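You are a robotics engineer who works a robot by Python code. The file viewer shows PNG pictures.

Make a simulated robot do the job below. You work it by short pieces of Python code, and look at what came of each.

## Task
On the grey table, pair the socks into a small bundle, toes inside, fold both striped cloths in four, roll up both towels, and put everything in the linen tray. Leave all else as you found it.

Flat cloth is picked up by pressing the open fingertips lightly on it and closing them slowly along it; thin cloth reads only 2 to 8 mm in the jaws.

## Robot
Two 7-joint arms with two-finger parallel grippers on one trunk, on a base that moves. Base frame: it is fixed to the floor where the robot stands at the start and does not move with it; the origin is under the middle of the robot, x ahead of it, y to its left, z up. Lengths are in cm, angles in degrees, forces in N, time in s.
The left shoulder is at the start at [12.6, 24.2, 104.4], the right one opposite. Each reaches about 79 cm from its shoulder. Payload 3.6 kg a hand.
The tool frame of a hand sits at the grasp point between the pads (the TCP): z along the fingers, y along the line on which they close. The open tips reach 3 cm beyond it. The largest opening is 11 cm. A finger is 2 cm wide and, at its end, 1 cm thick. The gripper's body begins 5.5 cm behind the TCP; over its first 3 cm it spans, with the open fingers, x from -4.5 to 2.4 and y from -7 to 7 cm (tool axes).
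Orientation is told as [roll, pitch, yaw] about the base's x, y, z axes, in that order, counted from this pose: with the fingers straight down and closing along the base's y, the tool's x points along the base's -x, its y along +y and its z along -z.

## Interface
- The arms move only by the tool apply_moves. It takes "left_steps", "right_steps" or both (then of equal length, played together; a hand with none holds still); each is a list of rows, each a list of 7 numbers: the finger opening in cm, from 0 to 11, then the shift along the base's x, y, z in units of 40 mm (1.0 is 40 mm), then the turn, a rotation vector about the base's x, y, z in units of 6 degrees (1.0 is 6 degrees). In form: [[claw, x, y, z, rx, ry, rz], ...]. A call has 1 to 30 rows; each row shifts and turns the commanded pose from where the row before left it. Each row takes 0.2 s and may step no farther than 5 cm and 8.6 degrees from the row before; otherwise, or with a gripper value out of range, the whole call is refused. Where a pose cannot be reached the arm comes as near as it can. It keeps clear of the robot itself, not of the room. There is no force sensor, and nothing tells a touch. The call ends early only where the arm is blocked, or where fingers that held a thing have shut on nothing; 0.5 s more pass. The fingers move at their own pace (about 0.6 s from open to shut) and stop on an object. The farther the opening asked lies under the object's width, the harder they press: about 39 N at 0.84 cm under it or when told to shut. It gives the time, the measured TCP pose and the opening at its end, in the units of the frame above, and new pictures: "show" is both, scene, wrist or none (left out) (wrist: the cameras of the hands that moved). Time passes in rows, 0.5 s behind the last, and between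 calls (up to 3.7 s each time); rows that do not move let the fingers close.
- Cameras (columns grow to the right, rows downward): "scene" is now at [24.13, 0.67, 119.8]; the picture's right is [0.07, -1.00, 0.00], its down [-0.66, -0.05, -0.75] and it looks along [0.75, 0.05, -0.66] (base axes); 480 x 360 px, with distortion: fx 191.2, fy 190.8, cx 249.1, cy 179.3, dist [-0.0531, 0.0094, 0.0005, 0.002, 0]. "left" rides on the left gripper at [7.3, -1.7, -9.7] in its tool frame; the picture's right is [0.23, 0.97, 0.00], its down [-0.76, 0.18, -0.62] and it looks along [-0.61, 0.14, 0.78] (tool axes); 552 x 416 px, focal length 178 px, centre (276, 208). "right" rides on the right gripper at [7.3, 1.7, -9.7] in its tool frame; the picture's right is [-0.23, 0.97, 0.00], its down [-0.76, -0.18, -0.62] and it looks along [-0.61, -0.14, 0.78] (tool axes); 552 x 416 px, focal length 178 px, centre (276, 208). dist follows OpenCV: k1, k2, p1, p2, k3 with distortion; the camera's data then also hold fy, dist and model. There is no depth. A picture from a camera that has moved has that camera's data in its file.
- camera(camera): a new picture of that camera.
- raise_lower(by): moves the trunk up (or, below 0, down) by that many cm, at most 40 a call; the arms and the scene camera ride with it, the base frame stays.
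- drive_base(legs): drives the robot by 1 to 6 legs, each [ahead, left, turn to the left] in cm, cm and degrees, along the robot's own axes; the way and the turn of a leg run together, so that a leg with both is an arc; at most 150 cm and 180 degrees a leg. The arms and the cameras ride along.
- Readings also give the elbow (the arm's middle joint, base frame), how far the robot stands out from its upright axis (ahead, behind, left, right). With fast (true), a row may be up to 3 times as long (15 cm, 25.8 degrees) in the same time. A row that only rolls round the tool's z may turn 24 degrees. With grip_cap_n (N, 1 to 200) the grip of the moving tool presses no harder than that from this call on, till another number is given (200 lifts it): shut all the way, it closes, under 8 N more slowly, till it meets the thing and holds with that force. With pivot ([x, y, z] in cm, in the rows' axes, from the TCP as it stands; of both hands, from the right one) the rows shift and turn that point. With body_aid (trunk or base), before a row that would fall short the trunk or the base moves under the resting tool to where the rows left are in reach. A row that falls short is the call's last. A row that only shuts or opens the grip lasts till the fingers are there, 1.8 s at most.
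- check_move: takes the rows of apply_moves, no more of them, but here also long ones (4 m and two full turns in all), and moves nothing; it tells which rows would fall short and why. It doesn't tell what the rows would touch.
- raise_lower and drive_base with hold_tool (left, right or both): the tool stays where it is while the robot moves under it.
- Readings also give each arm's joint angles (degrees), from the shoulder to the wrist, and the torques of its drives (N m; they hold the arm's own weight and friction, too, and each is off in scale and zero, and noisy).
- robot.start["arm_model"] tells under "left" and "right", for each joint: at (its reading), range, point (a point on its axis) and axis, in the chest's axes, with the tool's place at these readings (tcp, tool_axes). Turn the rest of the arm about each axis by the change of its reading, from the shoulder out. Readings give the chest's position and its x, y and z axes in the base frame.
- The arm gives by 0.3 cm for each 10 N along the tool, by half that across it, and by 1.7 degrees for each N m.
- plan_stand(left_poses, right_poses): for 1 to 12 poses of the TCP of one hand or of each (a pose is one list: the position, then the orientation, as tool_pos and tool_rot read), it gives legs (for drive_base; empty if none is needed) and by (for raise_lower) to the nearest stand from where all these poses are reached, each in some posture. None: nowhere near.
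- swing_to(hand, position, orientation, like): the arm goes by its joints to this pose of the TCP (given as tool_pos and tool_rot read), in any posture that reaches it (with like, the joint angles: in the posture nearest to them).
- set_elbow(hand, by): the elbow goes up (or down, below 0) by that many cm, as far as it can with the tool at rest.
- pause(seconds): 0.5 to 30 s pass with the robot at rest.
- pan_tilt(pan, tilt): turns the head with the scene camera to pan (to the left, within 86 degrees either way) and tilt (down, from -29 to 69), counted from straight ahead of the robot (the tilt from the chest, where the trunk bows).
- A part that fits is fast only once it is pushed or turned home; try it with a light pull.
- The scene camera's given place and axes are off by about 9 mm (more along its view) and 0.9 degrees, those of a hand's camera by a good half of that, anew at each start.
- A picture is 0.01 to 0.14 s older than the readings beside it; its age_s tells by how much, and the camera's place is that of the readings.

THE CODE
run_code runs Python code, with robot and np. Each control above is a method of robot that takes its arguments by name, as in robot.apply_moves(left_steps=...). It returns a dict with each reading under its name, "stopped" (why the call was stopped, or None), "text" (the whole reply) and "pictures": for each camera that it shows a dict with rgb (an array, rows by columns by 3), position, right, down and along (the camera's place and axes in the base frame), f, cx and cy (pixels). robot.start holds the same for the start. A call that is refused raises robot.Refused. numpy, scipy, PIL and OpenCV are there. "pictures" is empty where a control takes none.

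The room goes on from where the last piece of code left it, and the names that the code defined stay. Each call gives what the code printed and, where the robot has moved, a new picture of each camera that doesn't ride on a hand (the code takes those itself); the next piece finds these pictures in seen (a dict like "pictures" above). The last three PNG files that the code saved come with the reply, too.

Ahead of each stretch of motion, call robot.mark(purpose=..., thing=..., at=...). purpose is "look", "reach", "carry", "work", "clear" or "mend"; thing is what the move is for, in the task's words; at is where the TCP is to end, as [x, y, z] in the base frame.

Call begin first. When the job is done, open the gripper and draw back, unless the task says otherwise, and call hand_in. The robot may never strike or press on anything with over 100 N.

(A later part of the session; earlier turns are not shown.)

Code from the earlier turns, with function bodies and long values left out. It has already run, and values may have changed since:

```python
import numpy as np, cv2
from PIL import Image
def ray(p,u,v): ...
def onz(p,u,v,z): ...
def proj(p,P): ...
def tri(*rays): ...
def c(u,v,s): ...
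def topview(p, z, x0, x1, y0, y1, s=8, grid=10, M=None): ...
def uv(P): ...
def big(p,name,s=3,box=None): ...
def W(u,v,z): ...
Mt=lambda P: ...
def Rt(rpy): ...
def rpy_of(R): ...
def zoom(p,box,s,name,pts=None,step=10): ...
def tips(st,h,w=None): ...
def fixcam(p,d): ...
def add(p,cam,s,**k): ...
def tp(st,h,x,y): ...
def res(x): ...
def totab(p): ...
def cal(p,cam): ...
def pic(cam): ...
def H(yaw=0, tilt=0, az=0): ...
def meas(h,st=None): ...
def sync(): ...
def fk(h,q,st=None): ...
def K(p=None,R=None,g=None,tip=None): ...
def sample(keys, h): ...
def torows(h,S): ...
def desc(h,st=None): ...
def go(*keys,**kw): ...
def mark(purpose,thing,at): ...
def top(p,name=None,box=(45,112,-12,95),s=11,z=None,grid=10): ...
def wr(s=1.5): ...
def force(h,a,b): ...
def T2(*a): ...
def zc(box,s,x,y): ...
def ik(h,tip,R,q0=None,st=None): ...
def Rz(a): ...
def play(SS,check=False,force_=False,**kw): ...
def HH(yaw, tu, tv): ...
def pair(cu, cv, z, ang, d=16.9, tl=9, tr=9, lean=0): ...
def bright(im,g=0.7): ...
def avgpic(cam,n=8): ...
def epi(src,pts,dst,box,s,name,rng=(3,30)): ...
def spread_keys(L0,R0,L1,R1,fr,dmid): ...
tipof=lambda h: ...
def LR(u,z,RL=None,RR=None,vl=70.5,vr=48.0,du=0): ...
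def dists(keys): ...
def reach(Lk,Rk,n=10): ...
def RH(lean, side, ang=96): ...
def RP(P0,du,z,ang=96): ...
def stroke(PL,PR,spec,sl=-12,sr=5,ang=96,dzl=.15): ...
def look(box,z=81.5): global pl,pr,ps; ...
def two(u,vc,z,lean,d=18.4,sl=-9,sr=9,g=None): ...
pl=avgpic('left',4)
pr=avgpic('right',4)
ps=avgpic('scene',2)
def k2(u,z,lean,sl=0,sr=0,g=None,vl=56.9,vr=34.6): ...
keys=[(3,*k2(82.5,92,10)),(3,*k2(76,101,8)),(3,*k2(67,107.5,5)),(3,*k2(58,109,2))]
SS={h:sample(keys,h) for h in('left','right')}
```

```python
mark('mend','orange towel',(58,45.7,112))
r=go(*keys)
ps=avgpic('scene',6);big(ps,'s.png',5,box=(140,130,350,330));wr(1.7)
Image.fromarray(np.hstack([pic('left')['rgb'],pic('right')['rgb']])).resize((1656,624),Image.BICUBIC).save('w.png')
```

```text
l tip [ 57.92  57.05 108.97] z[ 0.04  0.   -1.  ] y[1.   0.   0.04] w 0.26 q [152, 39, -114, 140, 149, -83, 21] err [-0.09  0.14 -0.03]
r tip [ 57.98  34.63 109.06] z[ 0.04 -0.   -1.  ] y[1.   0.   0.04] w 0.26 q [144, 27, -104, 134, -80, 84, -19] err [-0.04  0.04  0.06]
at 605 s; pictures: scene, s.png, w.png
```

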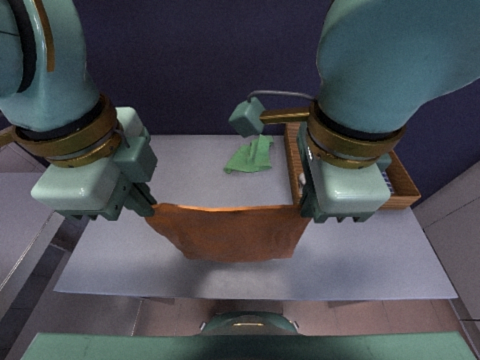

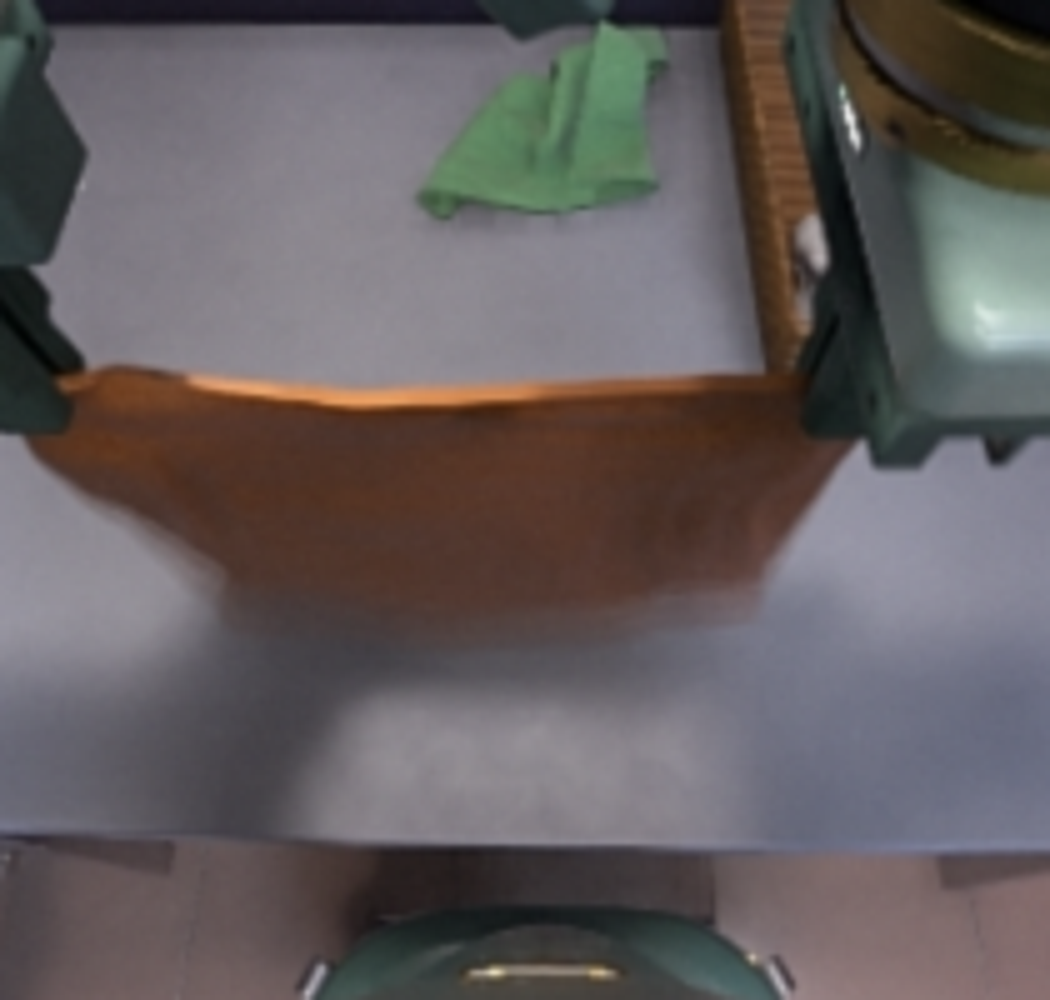

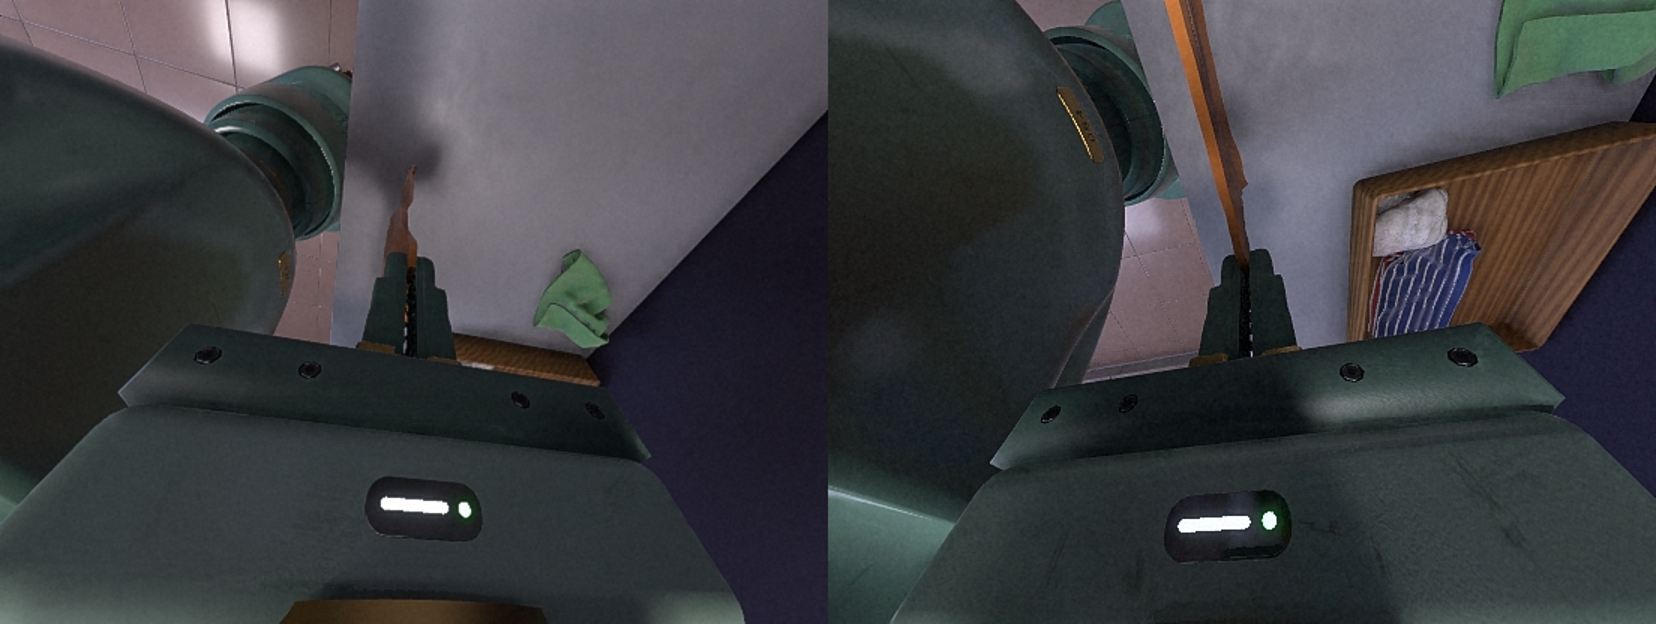

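```python
ps=avgpic('scene',4);pl=pic('left');pr=pic('right')
a=zoom(ps,(160,225,320,285),6,None);b=zoom(pl,(230,80,310,190),6,None);c=zoom(pr,(220,60,300,170),6,None)
Image.fromarray(a).save('a.png');Image.fromarray(np.hstack([b,c])).save('b.png')
for z in (81,82,83,84,85):
    print(z,proj(ps,[[58,58.2,z],[58,33.7,z]])[0].round(1).tolist(),proj(pl,[[58,58.2,z]])[0].round(1),proj(pr,[[58,33.7,z]])[0].round(1))
```

```text
81 [[189.4, 260.8], [283.2, 260.7]] [[271.1 103.9]] [[275.6 115.8]]
82 [[188.4, 259.8], [283.8, 259.7]] [[271.2 104.8]] [[275.7 116.8]]
83 [[187.4, 258.7], [284.4, 258.7]] [[271.2 105.8]] [[275.8 118. ]]
84 [[186.4, 257.6], [285.0, 257.6]] [[271.3 106.7]] [[275.9 119.1]]
85 [[185.3, 256.5], [285.6, 256.5]] [[271.4 107.8]] [[276.  120.3]]
at 607 s; pictures: a.png, b.png
```

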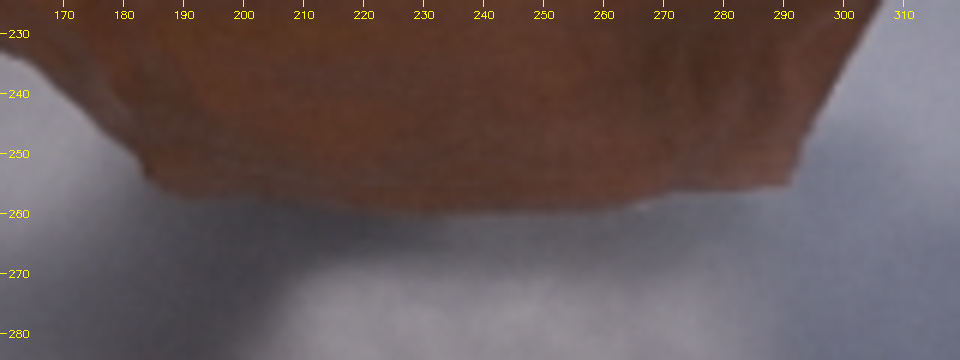

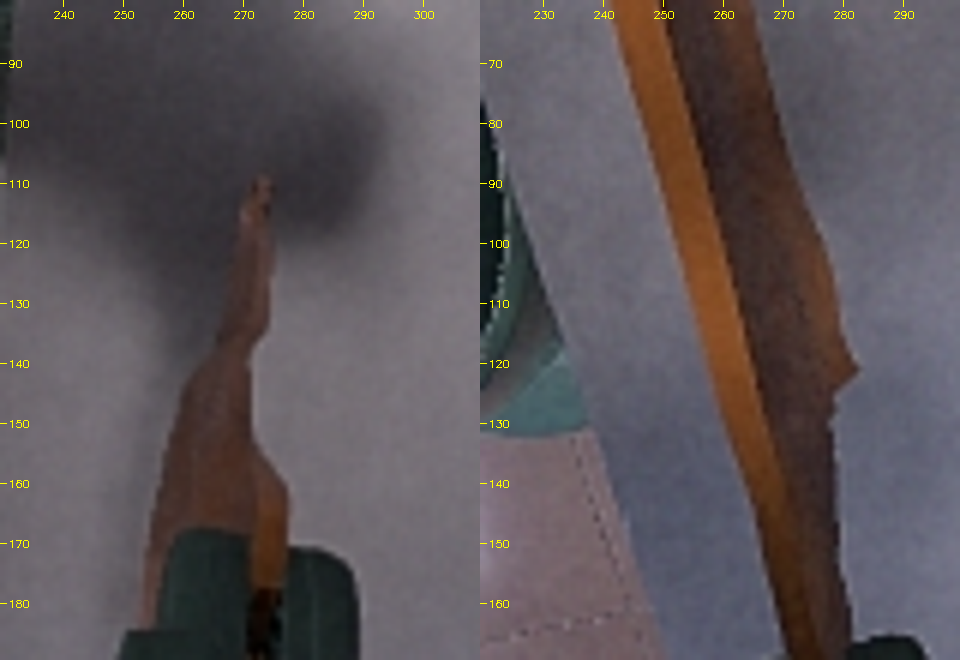

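```python
print(T2(('left',273,108.5),('scene',185,257)),T2(('right',282.5,121),('scene',291.5,255)))
```

```text
(array([58.1, 58.2, 84.9]), [0.21, 0.21]) (array([59.2, 32. , 81.7]), [0.52, 0.52])
at 607 s; pictures: none, as the robot has not moved
```

```python
keys=[(2,*k2(54.5,108.3,0)),(2,*k2(57.5,105.8,2)),(2,*k2(61.5,103.7,6)),(2,*k2(67,100.3,13,sr=-2)),(3,*k2(74,94.5,23,sr=-5)),(3,*k2(81,87.5,35,sr=-8)),(3,*k2(85,83.8,45,sr=-10))]
SS={h:sample(keys,h) for h in('left','right')}
t=robot.check_move(**{h+'_steps':torows(h,S) for h,S in SS.items()})['text'];print(t[:600])
if 'every row is in reach' in t:
    mark('work','orange towel',(83,45.7,86))
    r=go(*keys)
    look((54,92,28,64),z=80.6)
```

```text
left hand would fall short: row 2 (row 2: joint 4 at its end (1 is at the shoulder); short by 0.6 cm and 0.0 degrees; another posture of the arm reaches the last pose; with body_aid the robot looks for a place from which the rows are in reach)
at 607 s; pictures: scene
```

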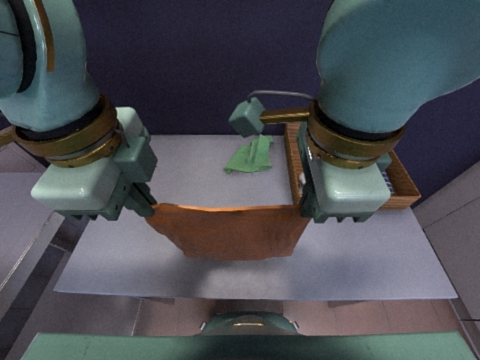

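```python
keys=[(2,*k2(54.8,108.3,-6)),(2,*k2(57.5,105.8,-1)),(2,*k2(61.5,103.7,5)),(2,*k2(67,100.3,13,sr=-2)),(3,*k2(74,94.5,23,sr=-5)),(3,*k2(81,87.5,35,sr=-8)),(3,*k2(85,83.8,45,sr=-10))]
SS={h:sample(keys,h) for h in('left','right')}
t=robot.check_move(**{h+'_steps':torows(h,S) for h,S in SS.items()})['text'];print(t[:600])
if 'every row is in reach' in t:
    mark('work','orange towel',(83,45.7,86))
    r=go(*keys)
    look((54,92,28,64),z=80.6)
```

```text
every row is in reach
l tip [84.87 56.97 83.78] z[ 0.71  0.   -0.71] y[ 0.71 -0.    0.71] w 0.26 q [94, 30, -124, 109, 44, -76, 42] err [-0.13  0.06 -0.01]
r tip [85.   34.74 83.8 ] z[ 0.69 -0.17 -0.7 ] y[ 0.71 -0.    0.71] w 0.26 q [109, -2, -144, 98, -154, 74, 21] err [0.   0.14 0.  ]
at 611 s; pictures: scene, s.png, w.png, a.png
```

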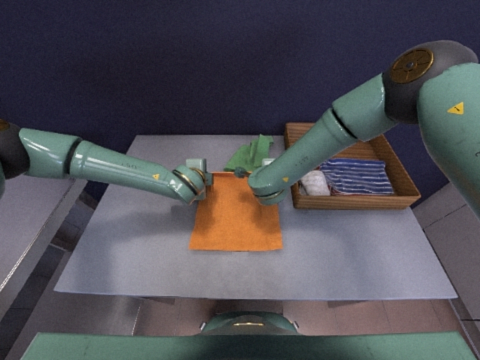

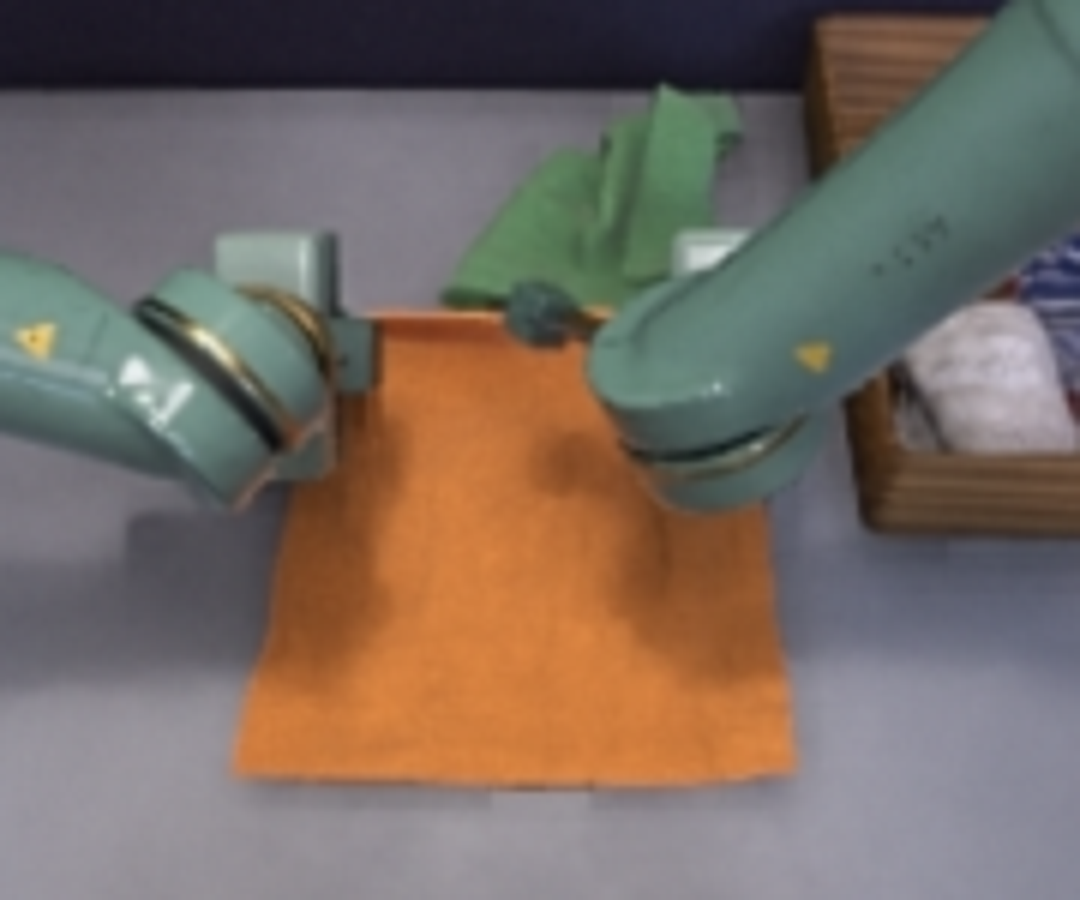

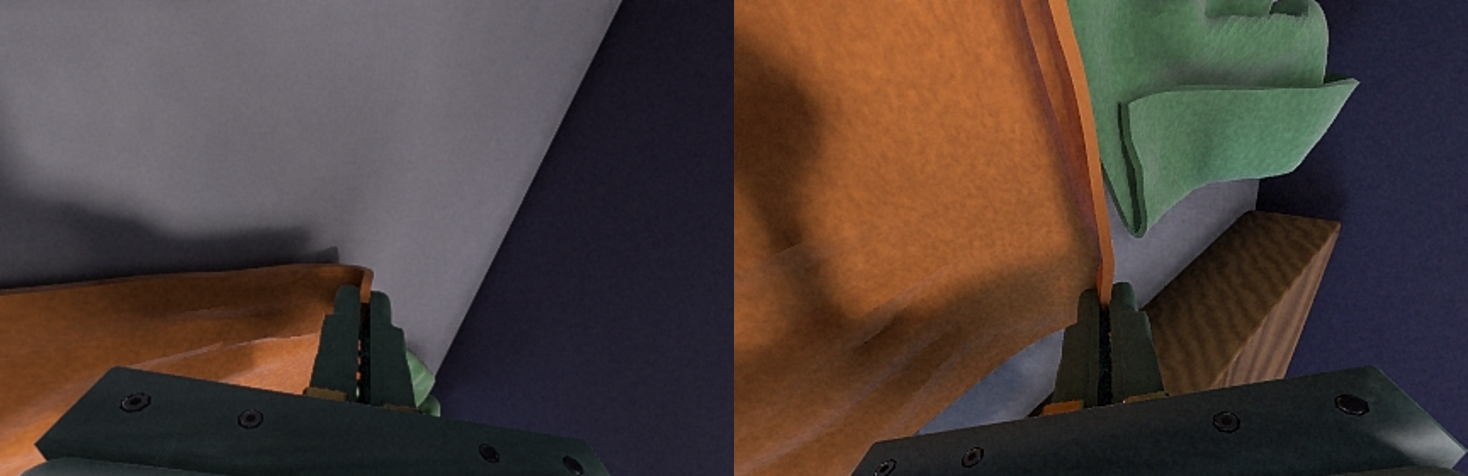

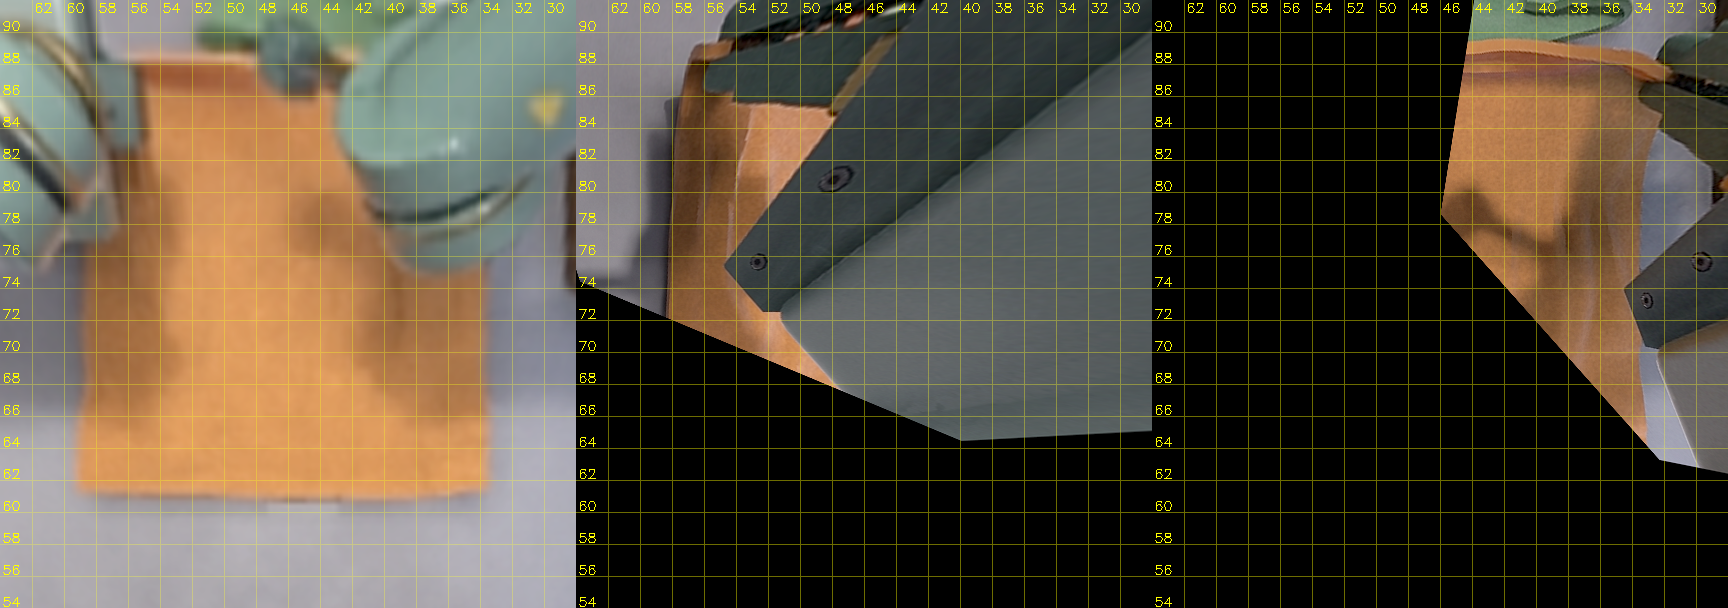

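```python
mark('work','orange towel',(81,45.7,83.6))
kk=dict(vl=57.2,vr=34.4)
r=go((2,*k2(84.3,82.7,47,sr=-10,**kk)),(3,*k2(83.0,81.7,47,sr=-10,**kk)))
look((70,92,28,64),z=81)
```

```text
l tip [82.86 57.25 81.71] z[ 0.73  0.   -0.68] y[0.68 0.   0.73] w 0.26 q [90, 31, -124, 110, 37, -80, 47] err [-0.13  0.05  0.01]
r tip [83.   34.53 81.75] z[ 0.72 -0.18 -0.67] y[0.68 0.   0.73] w 0.26 q [106, -4, -147, 100, -161, 79, 26] err [-0.    0.14  0.05]
at 612 s; pictures: scene, s.png, w.png, a.png
```

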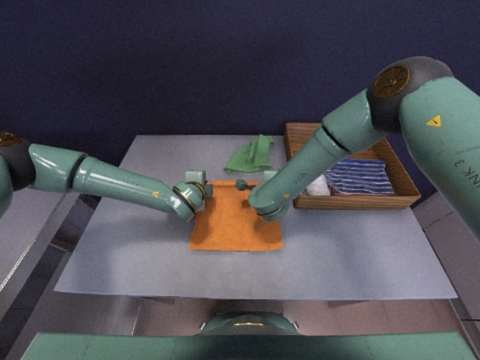

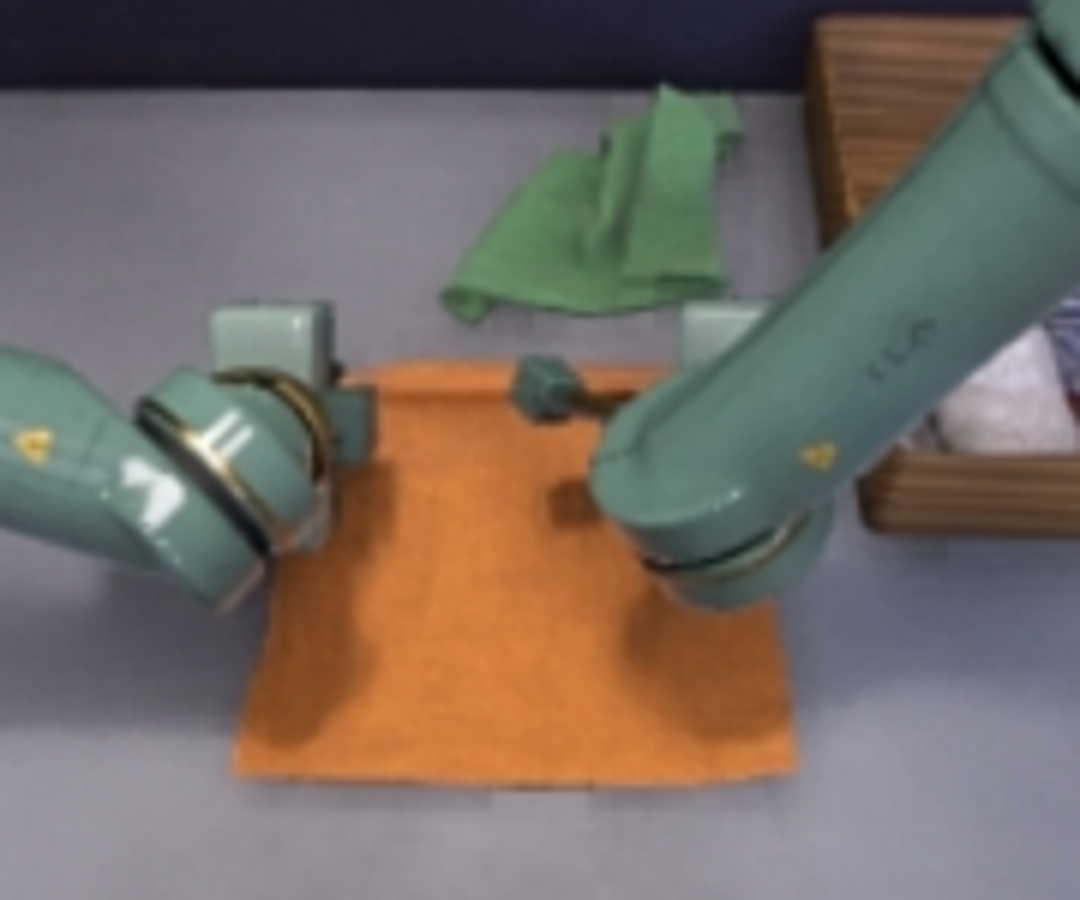

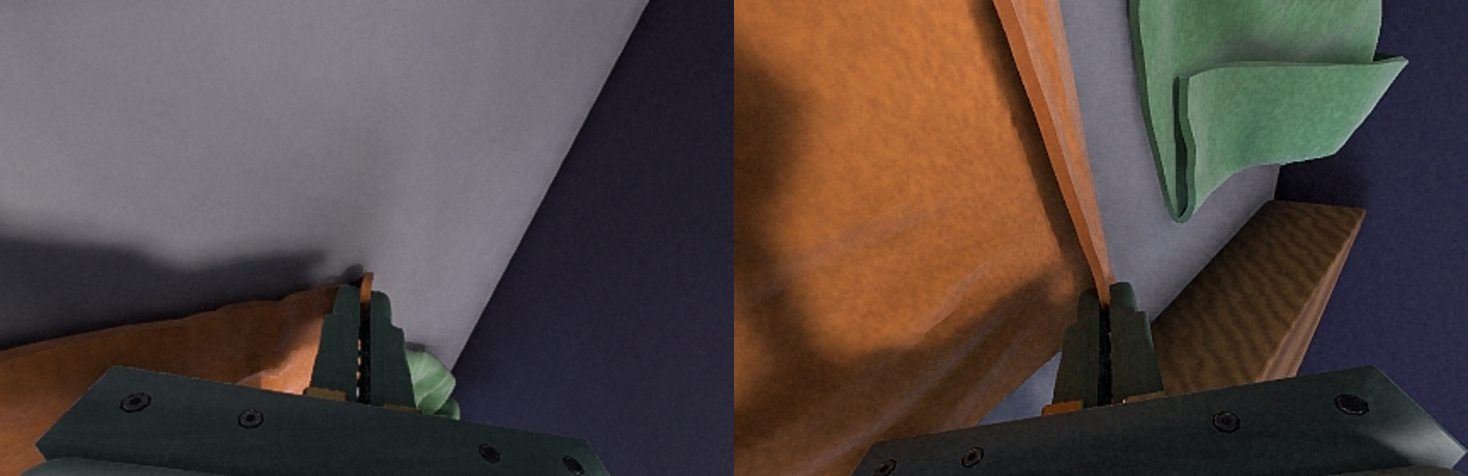

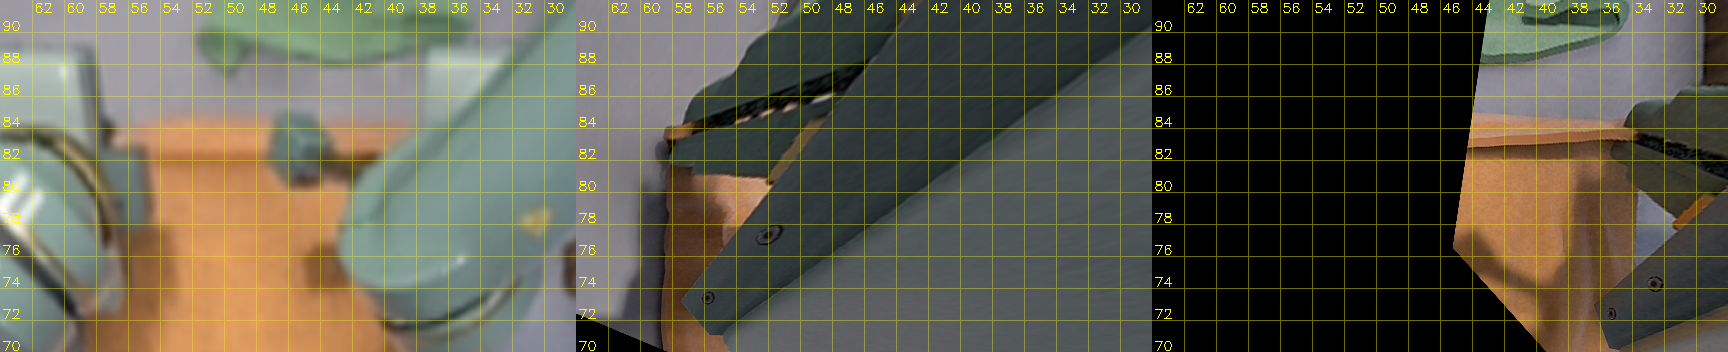

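```python
r=go((2,*k2(82.1,81.7,46,sr=-10,**kk)),(2,*k2(81.7,81.85,45,sr=-10,g=1.4,**kk)),(3,*k2(79.3,82.6,41,sr=-10,g=1.6,**kk)),
     (2,*k2(78.8,85.3,30,sl=-3,sr=-7,g=3,vl=56.3,vr=35.3)),(4,*k2(81.5,86,2,sl=-12,sr=0,g=4.2,vl=53.5,vr=38.6)))
look((70,92,28,64),z=81)
```

```text
l tip [81.5  53.58 85.97] z[ 0.03 -0.21 -0.98] y[ 1.   -0.    0.03] w 4.18 q [101, 28, -115, 89, 116, -65, -16] err [ 0.01  0.08 -0.03]
r tip [81.44 38.78 85.98] z[ 0.03  0.   -1.  ] y[ 1.   -0.    0.03] w 4.21 q [106, 8, -122, 79, -97, 71, -44] err [-0.04  0.18 -0.02]
at 615 s; pictures: scene, s.png, w.png, a.png
```

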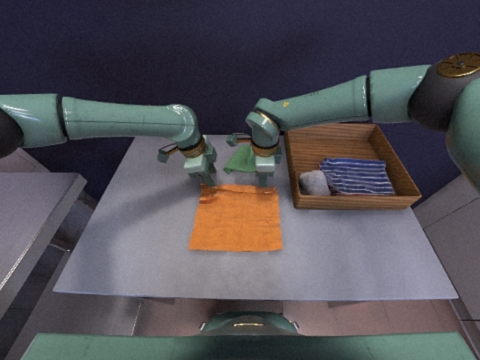

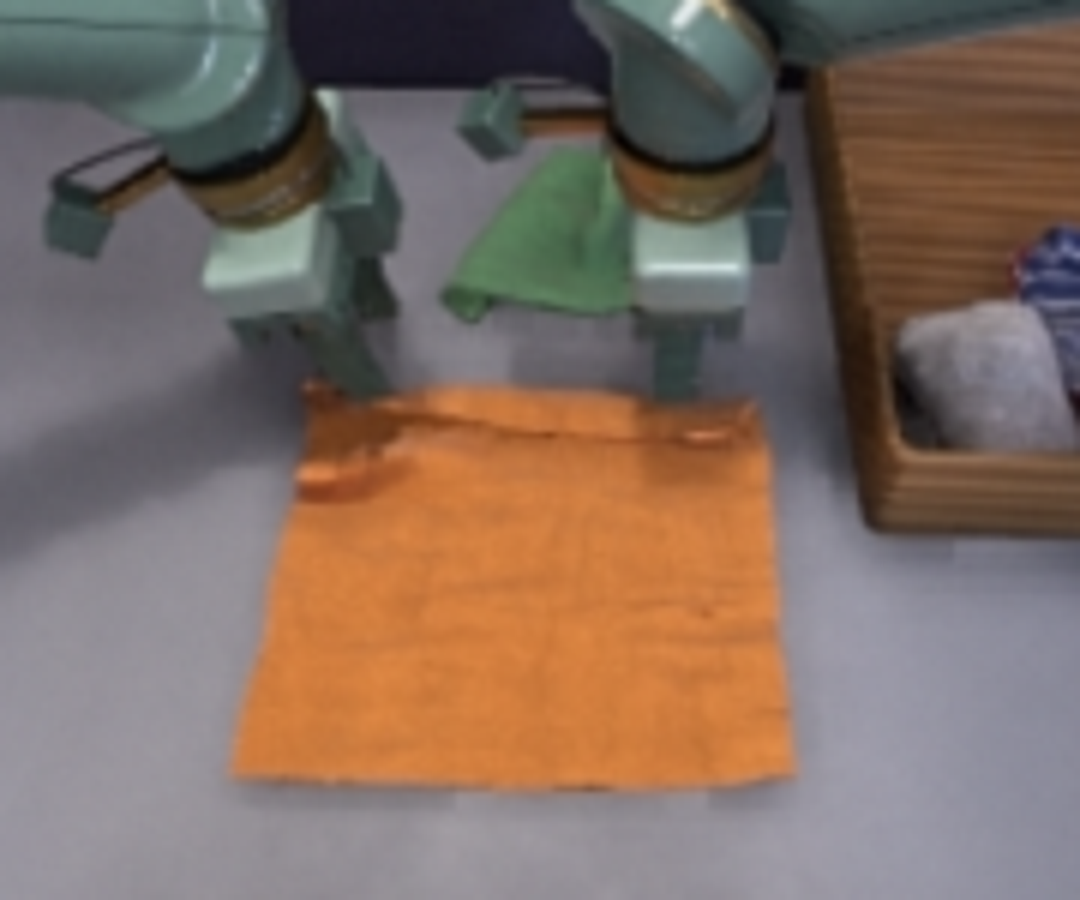

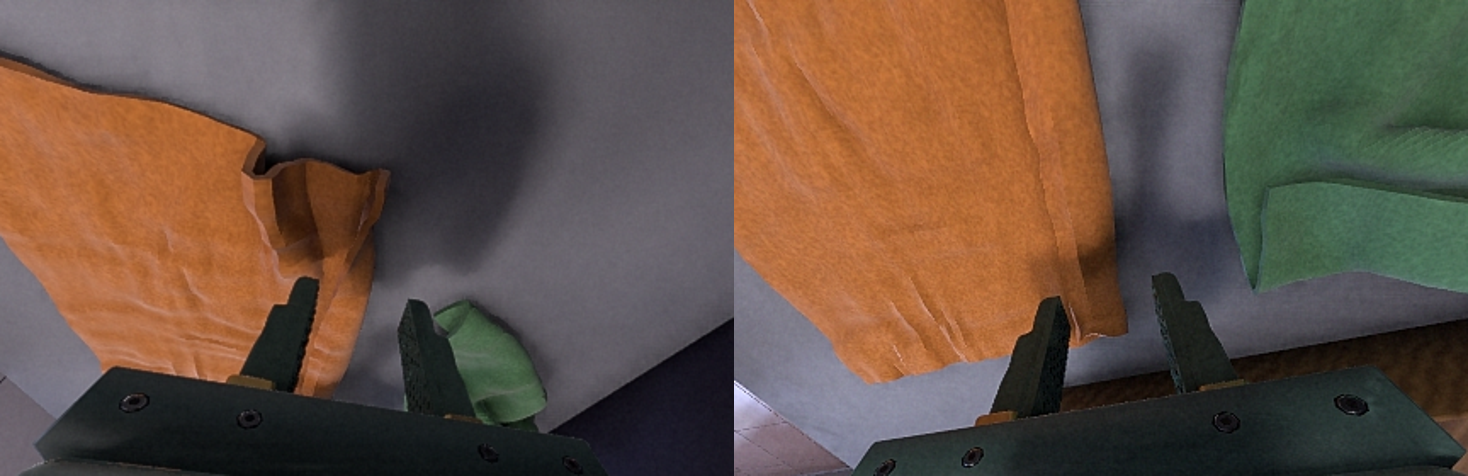

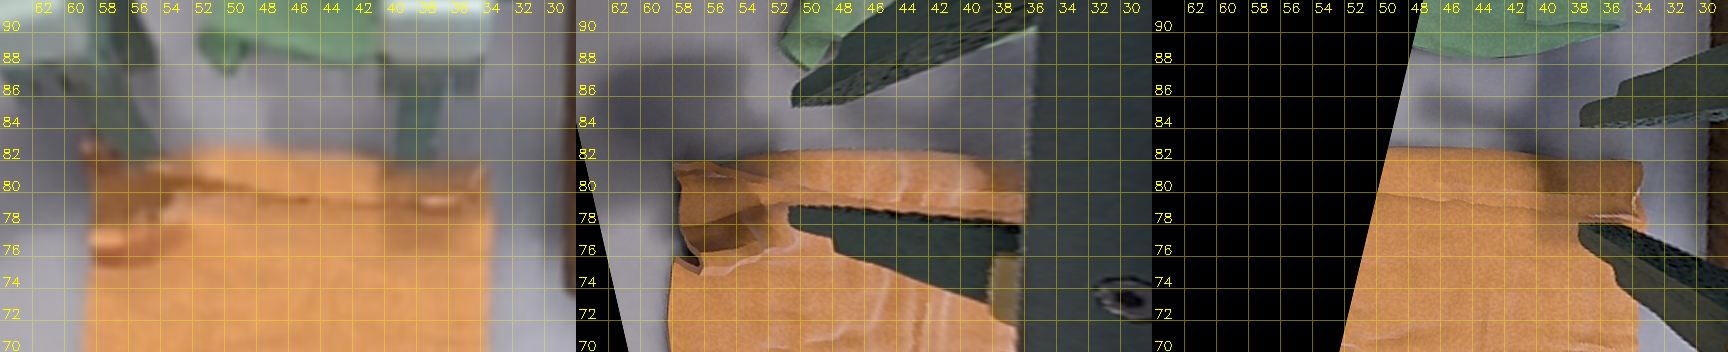

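```python
a=zoom(pl,(185,75,305,195),8,None);b=zoom(ps,(190,175,230,215),24,None,step=5)
Image.fromarray(np.hstack([a,b])).save('a.png')
print(T2(('left',287,101),('scene',201,183.3)))
print(T2(('left',208,104),('scene',199.6,199)))
print(onz(pl,240,94,80.4),onz(pl,267,102,80.5),onz(pl,213,80,80.4))
```

```text
(array([81.6, 58.3, 82.7]), [0.21, 0.21])
(array([75.8, 57.4, 83.2]), [0.29, 0.29])
[77.81577696 57.25546167 80.4       ] [80.11989955 57.20138228 80.5       ] [75.66098923 57.76491037 80.4       ]
at 615 s; pictures: a.png
```

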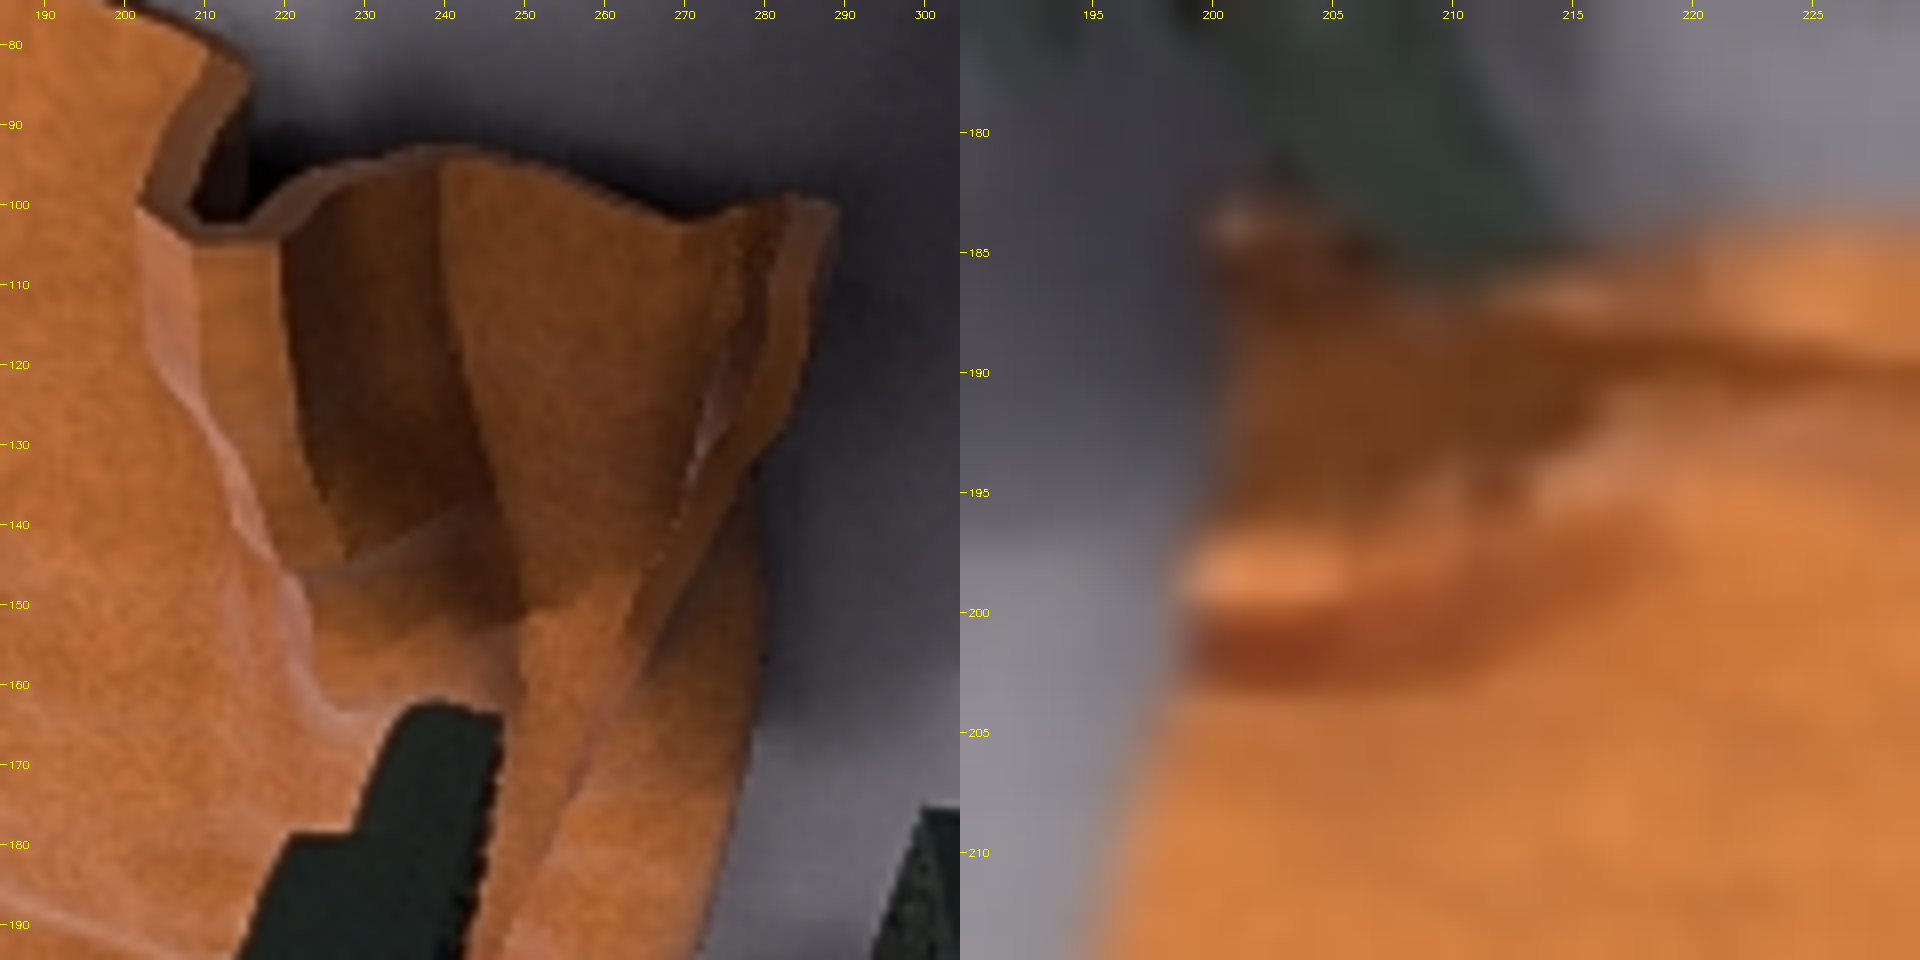

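```python
def L1(u,z,lean,g=None,v=57.1,sl=-4): return K(tip=(u,v,z),R=RH(lean,sl,90),g=g)
mark('mend','orange towel',(81.2,57,84.3))
r=go((3,L1(81.3,83.6,2,3.0,v=57.0),None),(2,L1(81.2,81.35,2,3.0),None),(4,L1(81.2,81.35,2,0),None),
     (4,L1(85.0,82.5,25),None),(2,L1(84.2,82.9,36),None),(3,L1(81.0,82.1,42),None))
look((70,92,28,64),z=81)
```

```text
l tip [80.98 57.21 82.06] z[ 0.67 -0.07 -0.74] y[ 0.74 -0.    0.67] w 0.29 q [91, 35, -123, 115, 39, -74, 41] err [-0.02  0.11 -0.03]
at 620 s; pictures: scene, s.png, w.png, a.png
```

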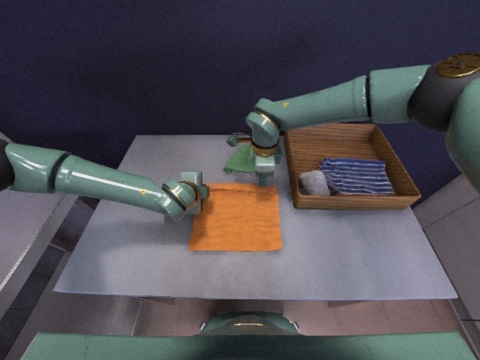

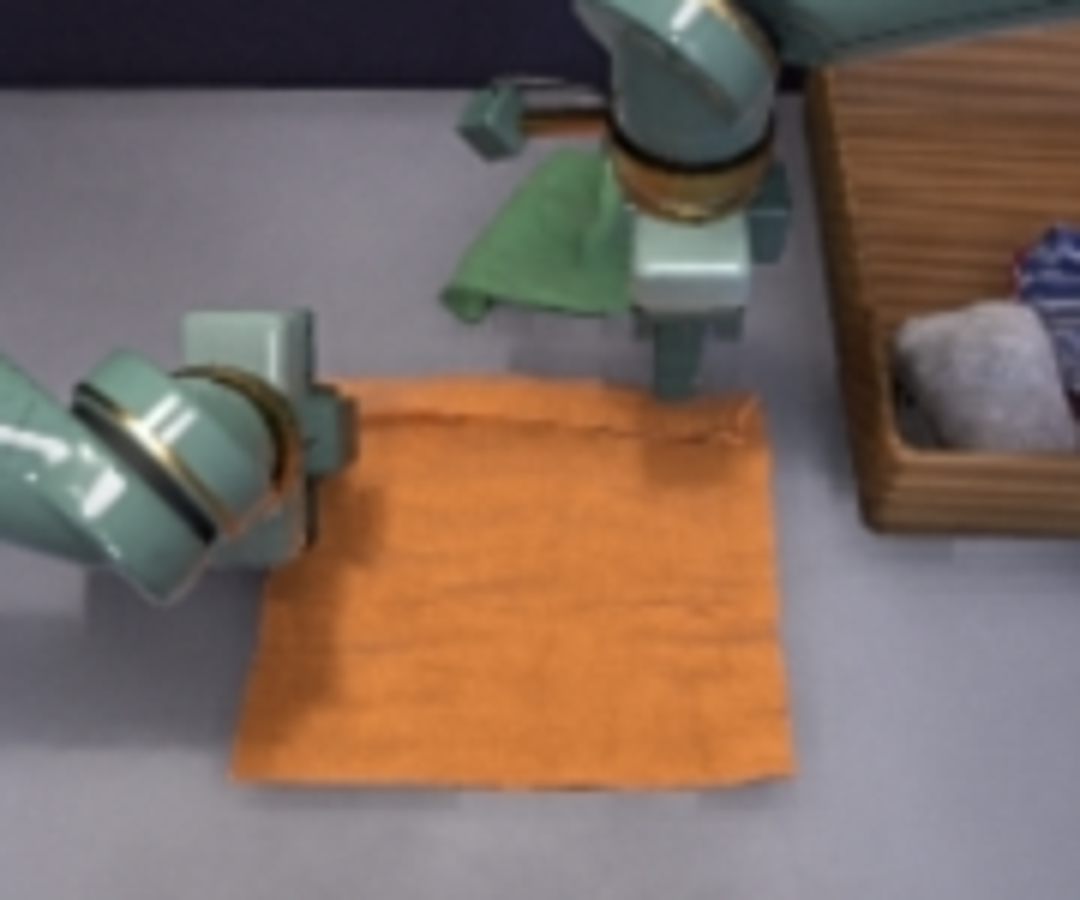

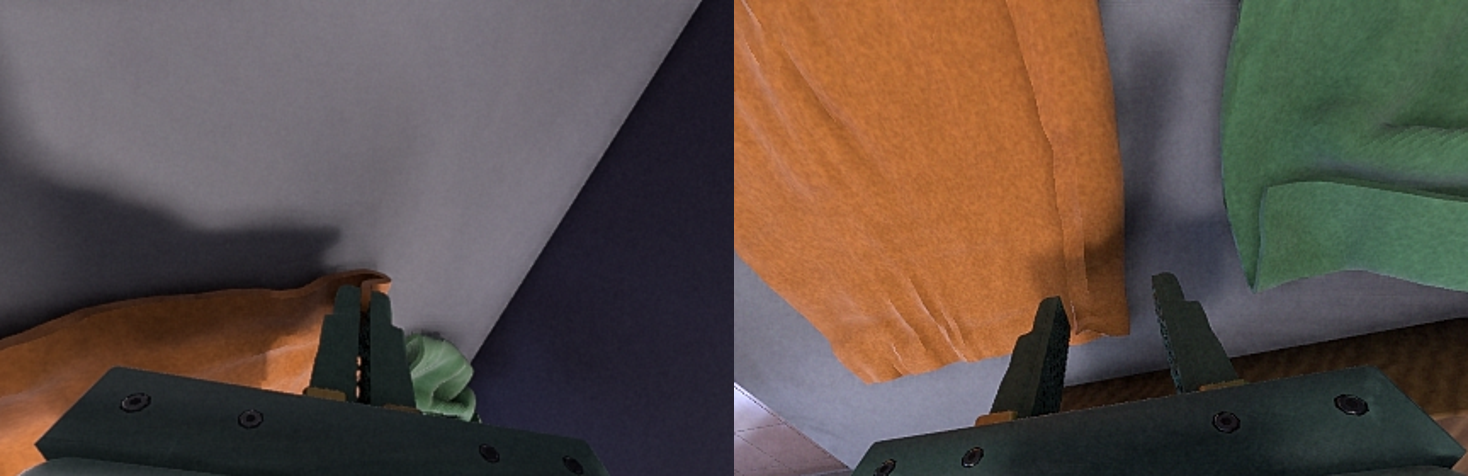

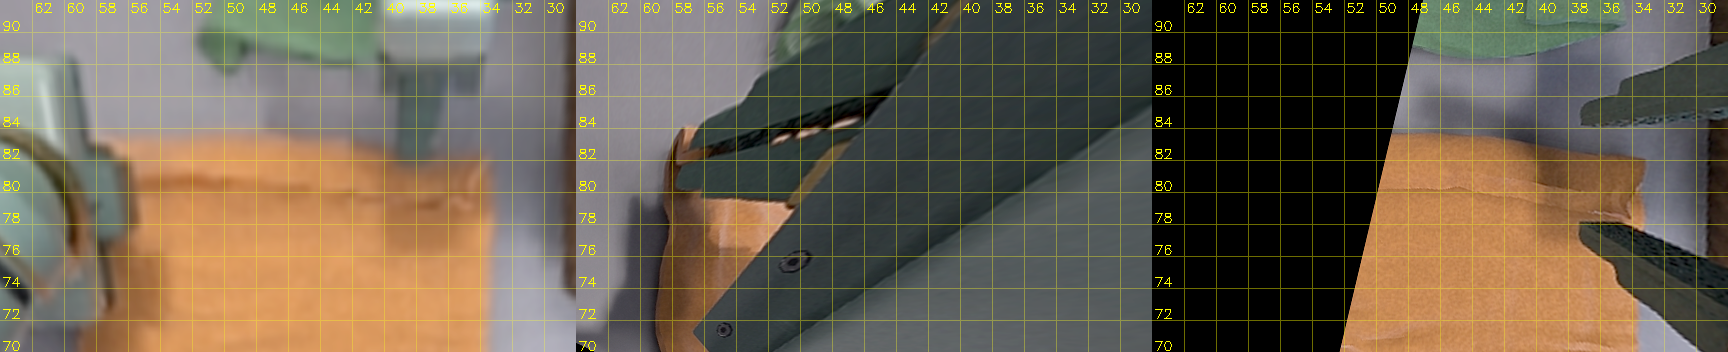

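```python
mark('work','orange towel',(81.5,53.6,88))
r=go((2,L1(80.7,82.2,41,1.3),None),(2,L1(79.2,83.3,38,1.5),None),(2,L1(79.3,85.3,27,3,v=56,sl=-7),None),(4,L1(81.7,85.3,0,4.2,v=53.6,sl=-12),None))
look((70,92,28,64),z=81)
```

```text
l tip [81.68 53.64 85.28] z[-0.   -0.21 -0.98] y[ 1.    0.   -0.01] w 4.21 q [101, 27, -117, 86, 120, -64, -19] err [-0.01  0.04 -0.02]
at 623 s; pictures: scene, s.png, w.png, a.png
```

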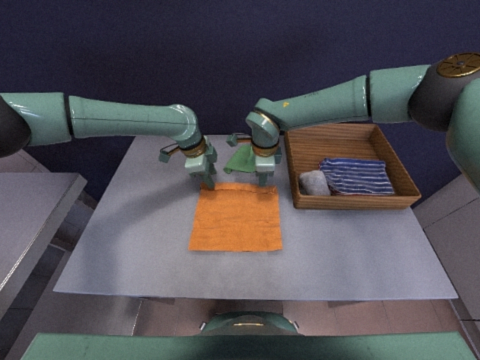

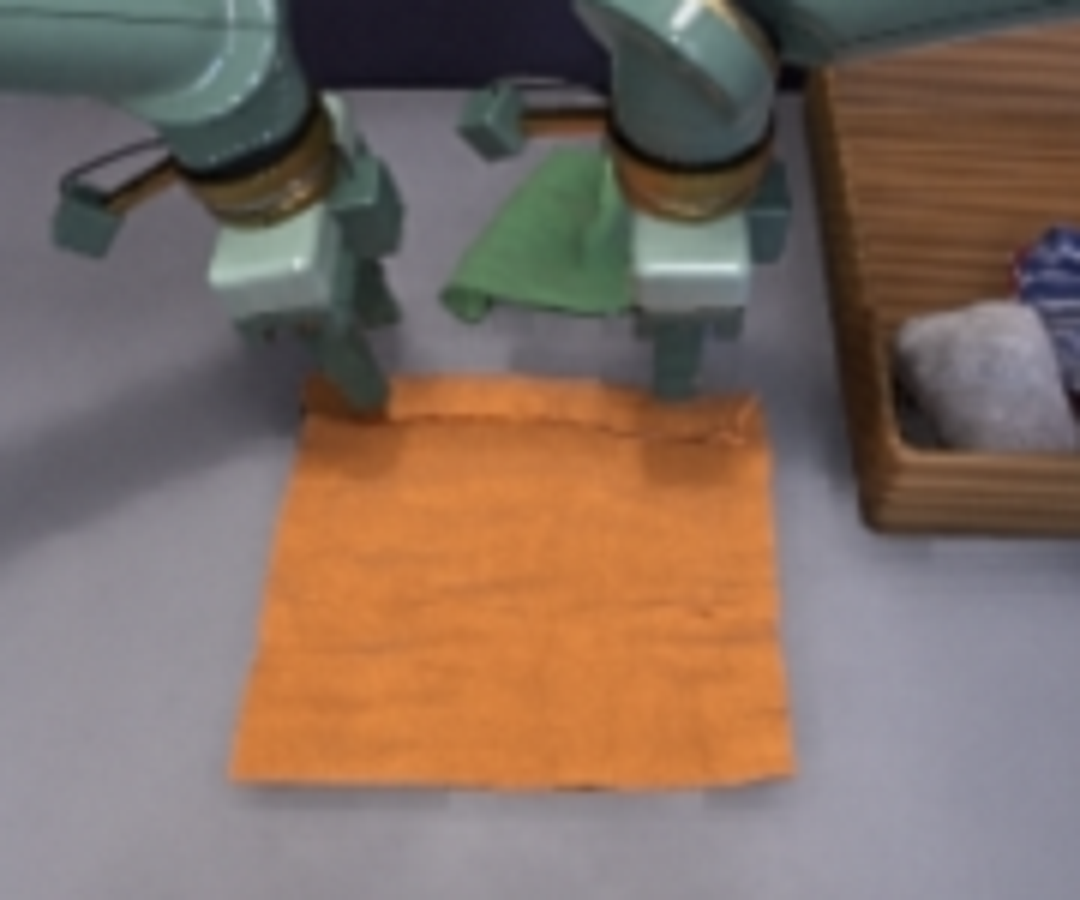

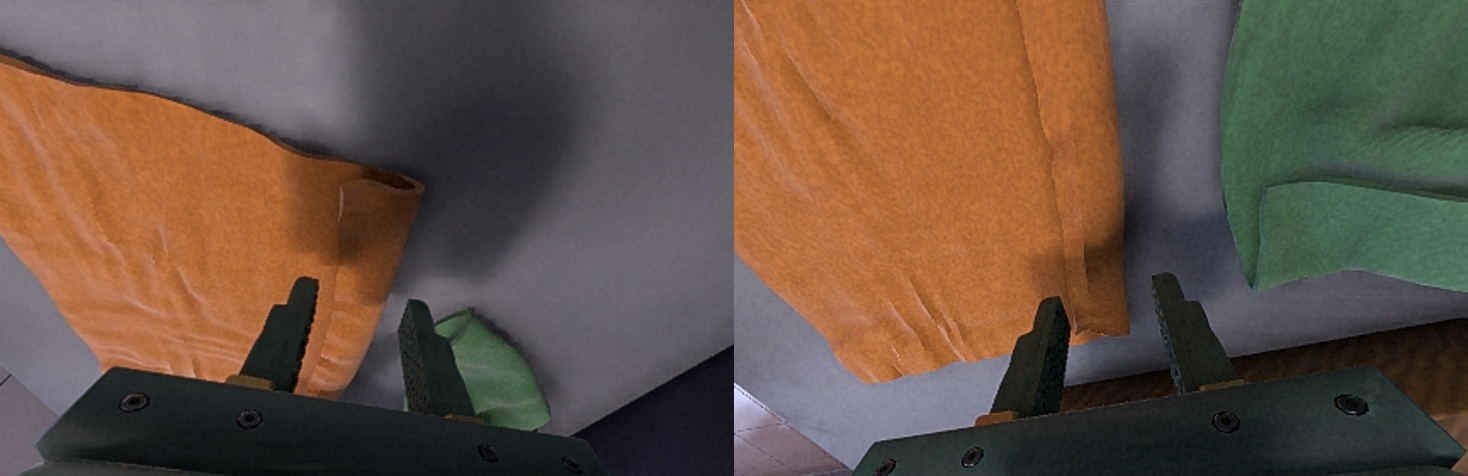

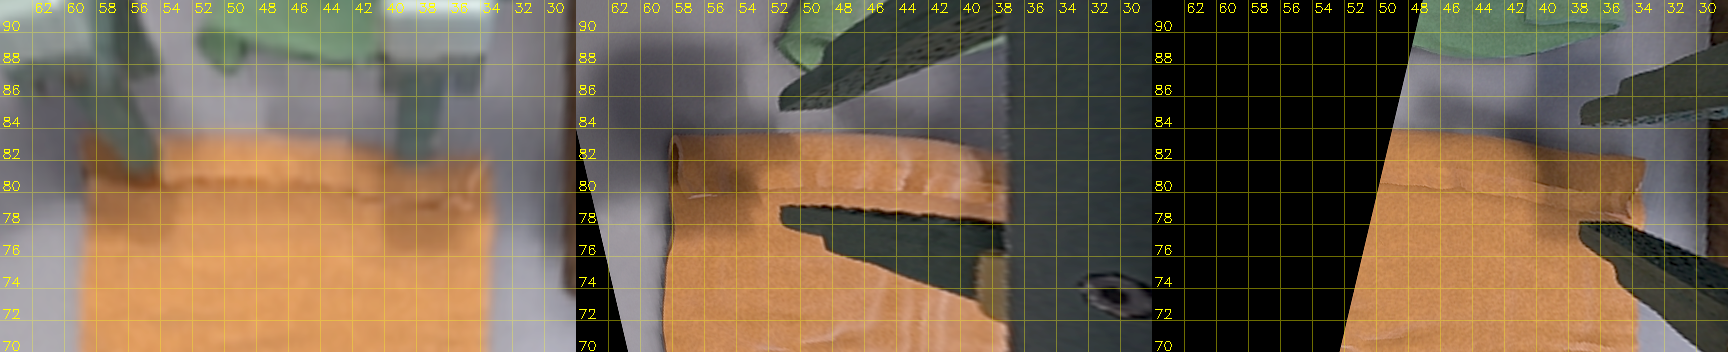

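```python
mark('work','orange towel',(77,46,84.5))
PL,PR=(83.5,53.6),(82.45,38.5)
r=go(*stroke(PL,PR,[(2,-0.7,82.6,-5,3.8),(2,-0.7,80.5,-6,3.8),(7,-1.8,80.5,-13,0)],sl=-12,sr=2,ang=90))
wr(1.7)
```

```text
l tip [81.68 53.61 80.94] z[-0.22 -0.21 -0.95] y[ 0.97  0.   -0.23] w 0.84 q [91, 19, -113, 65, 136, -78, -29] err [-0.02  0.02  0.29]
r tip [80.76 38.7  80.71] z[-0.22  0.03 -0.97] y[ 0.97  0.   -0.22] w 0.78 q [94, 3, -121, 56, -86, 82, -67] err [0.1  0.21 0.21]
at 625 s; pictures: scene, w.png
```

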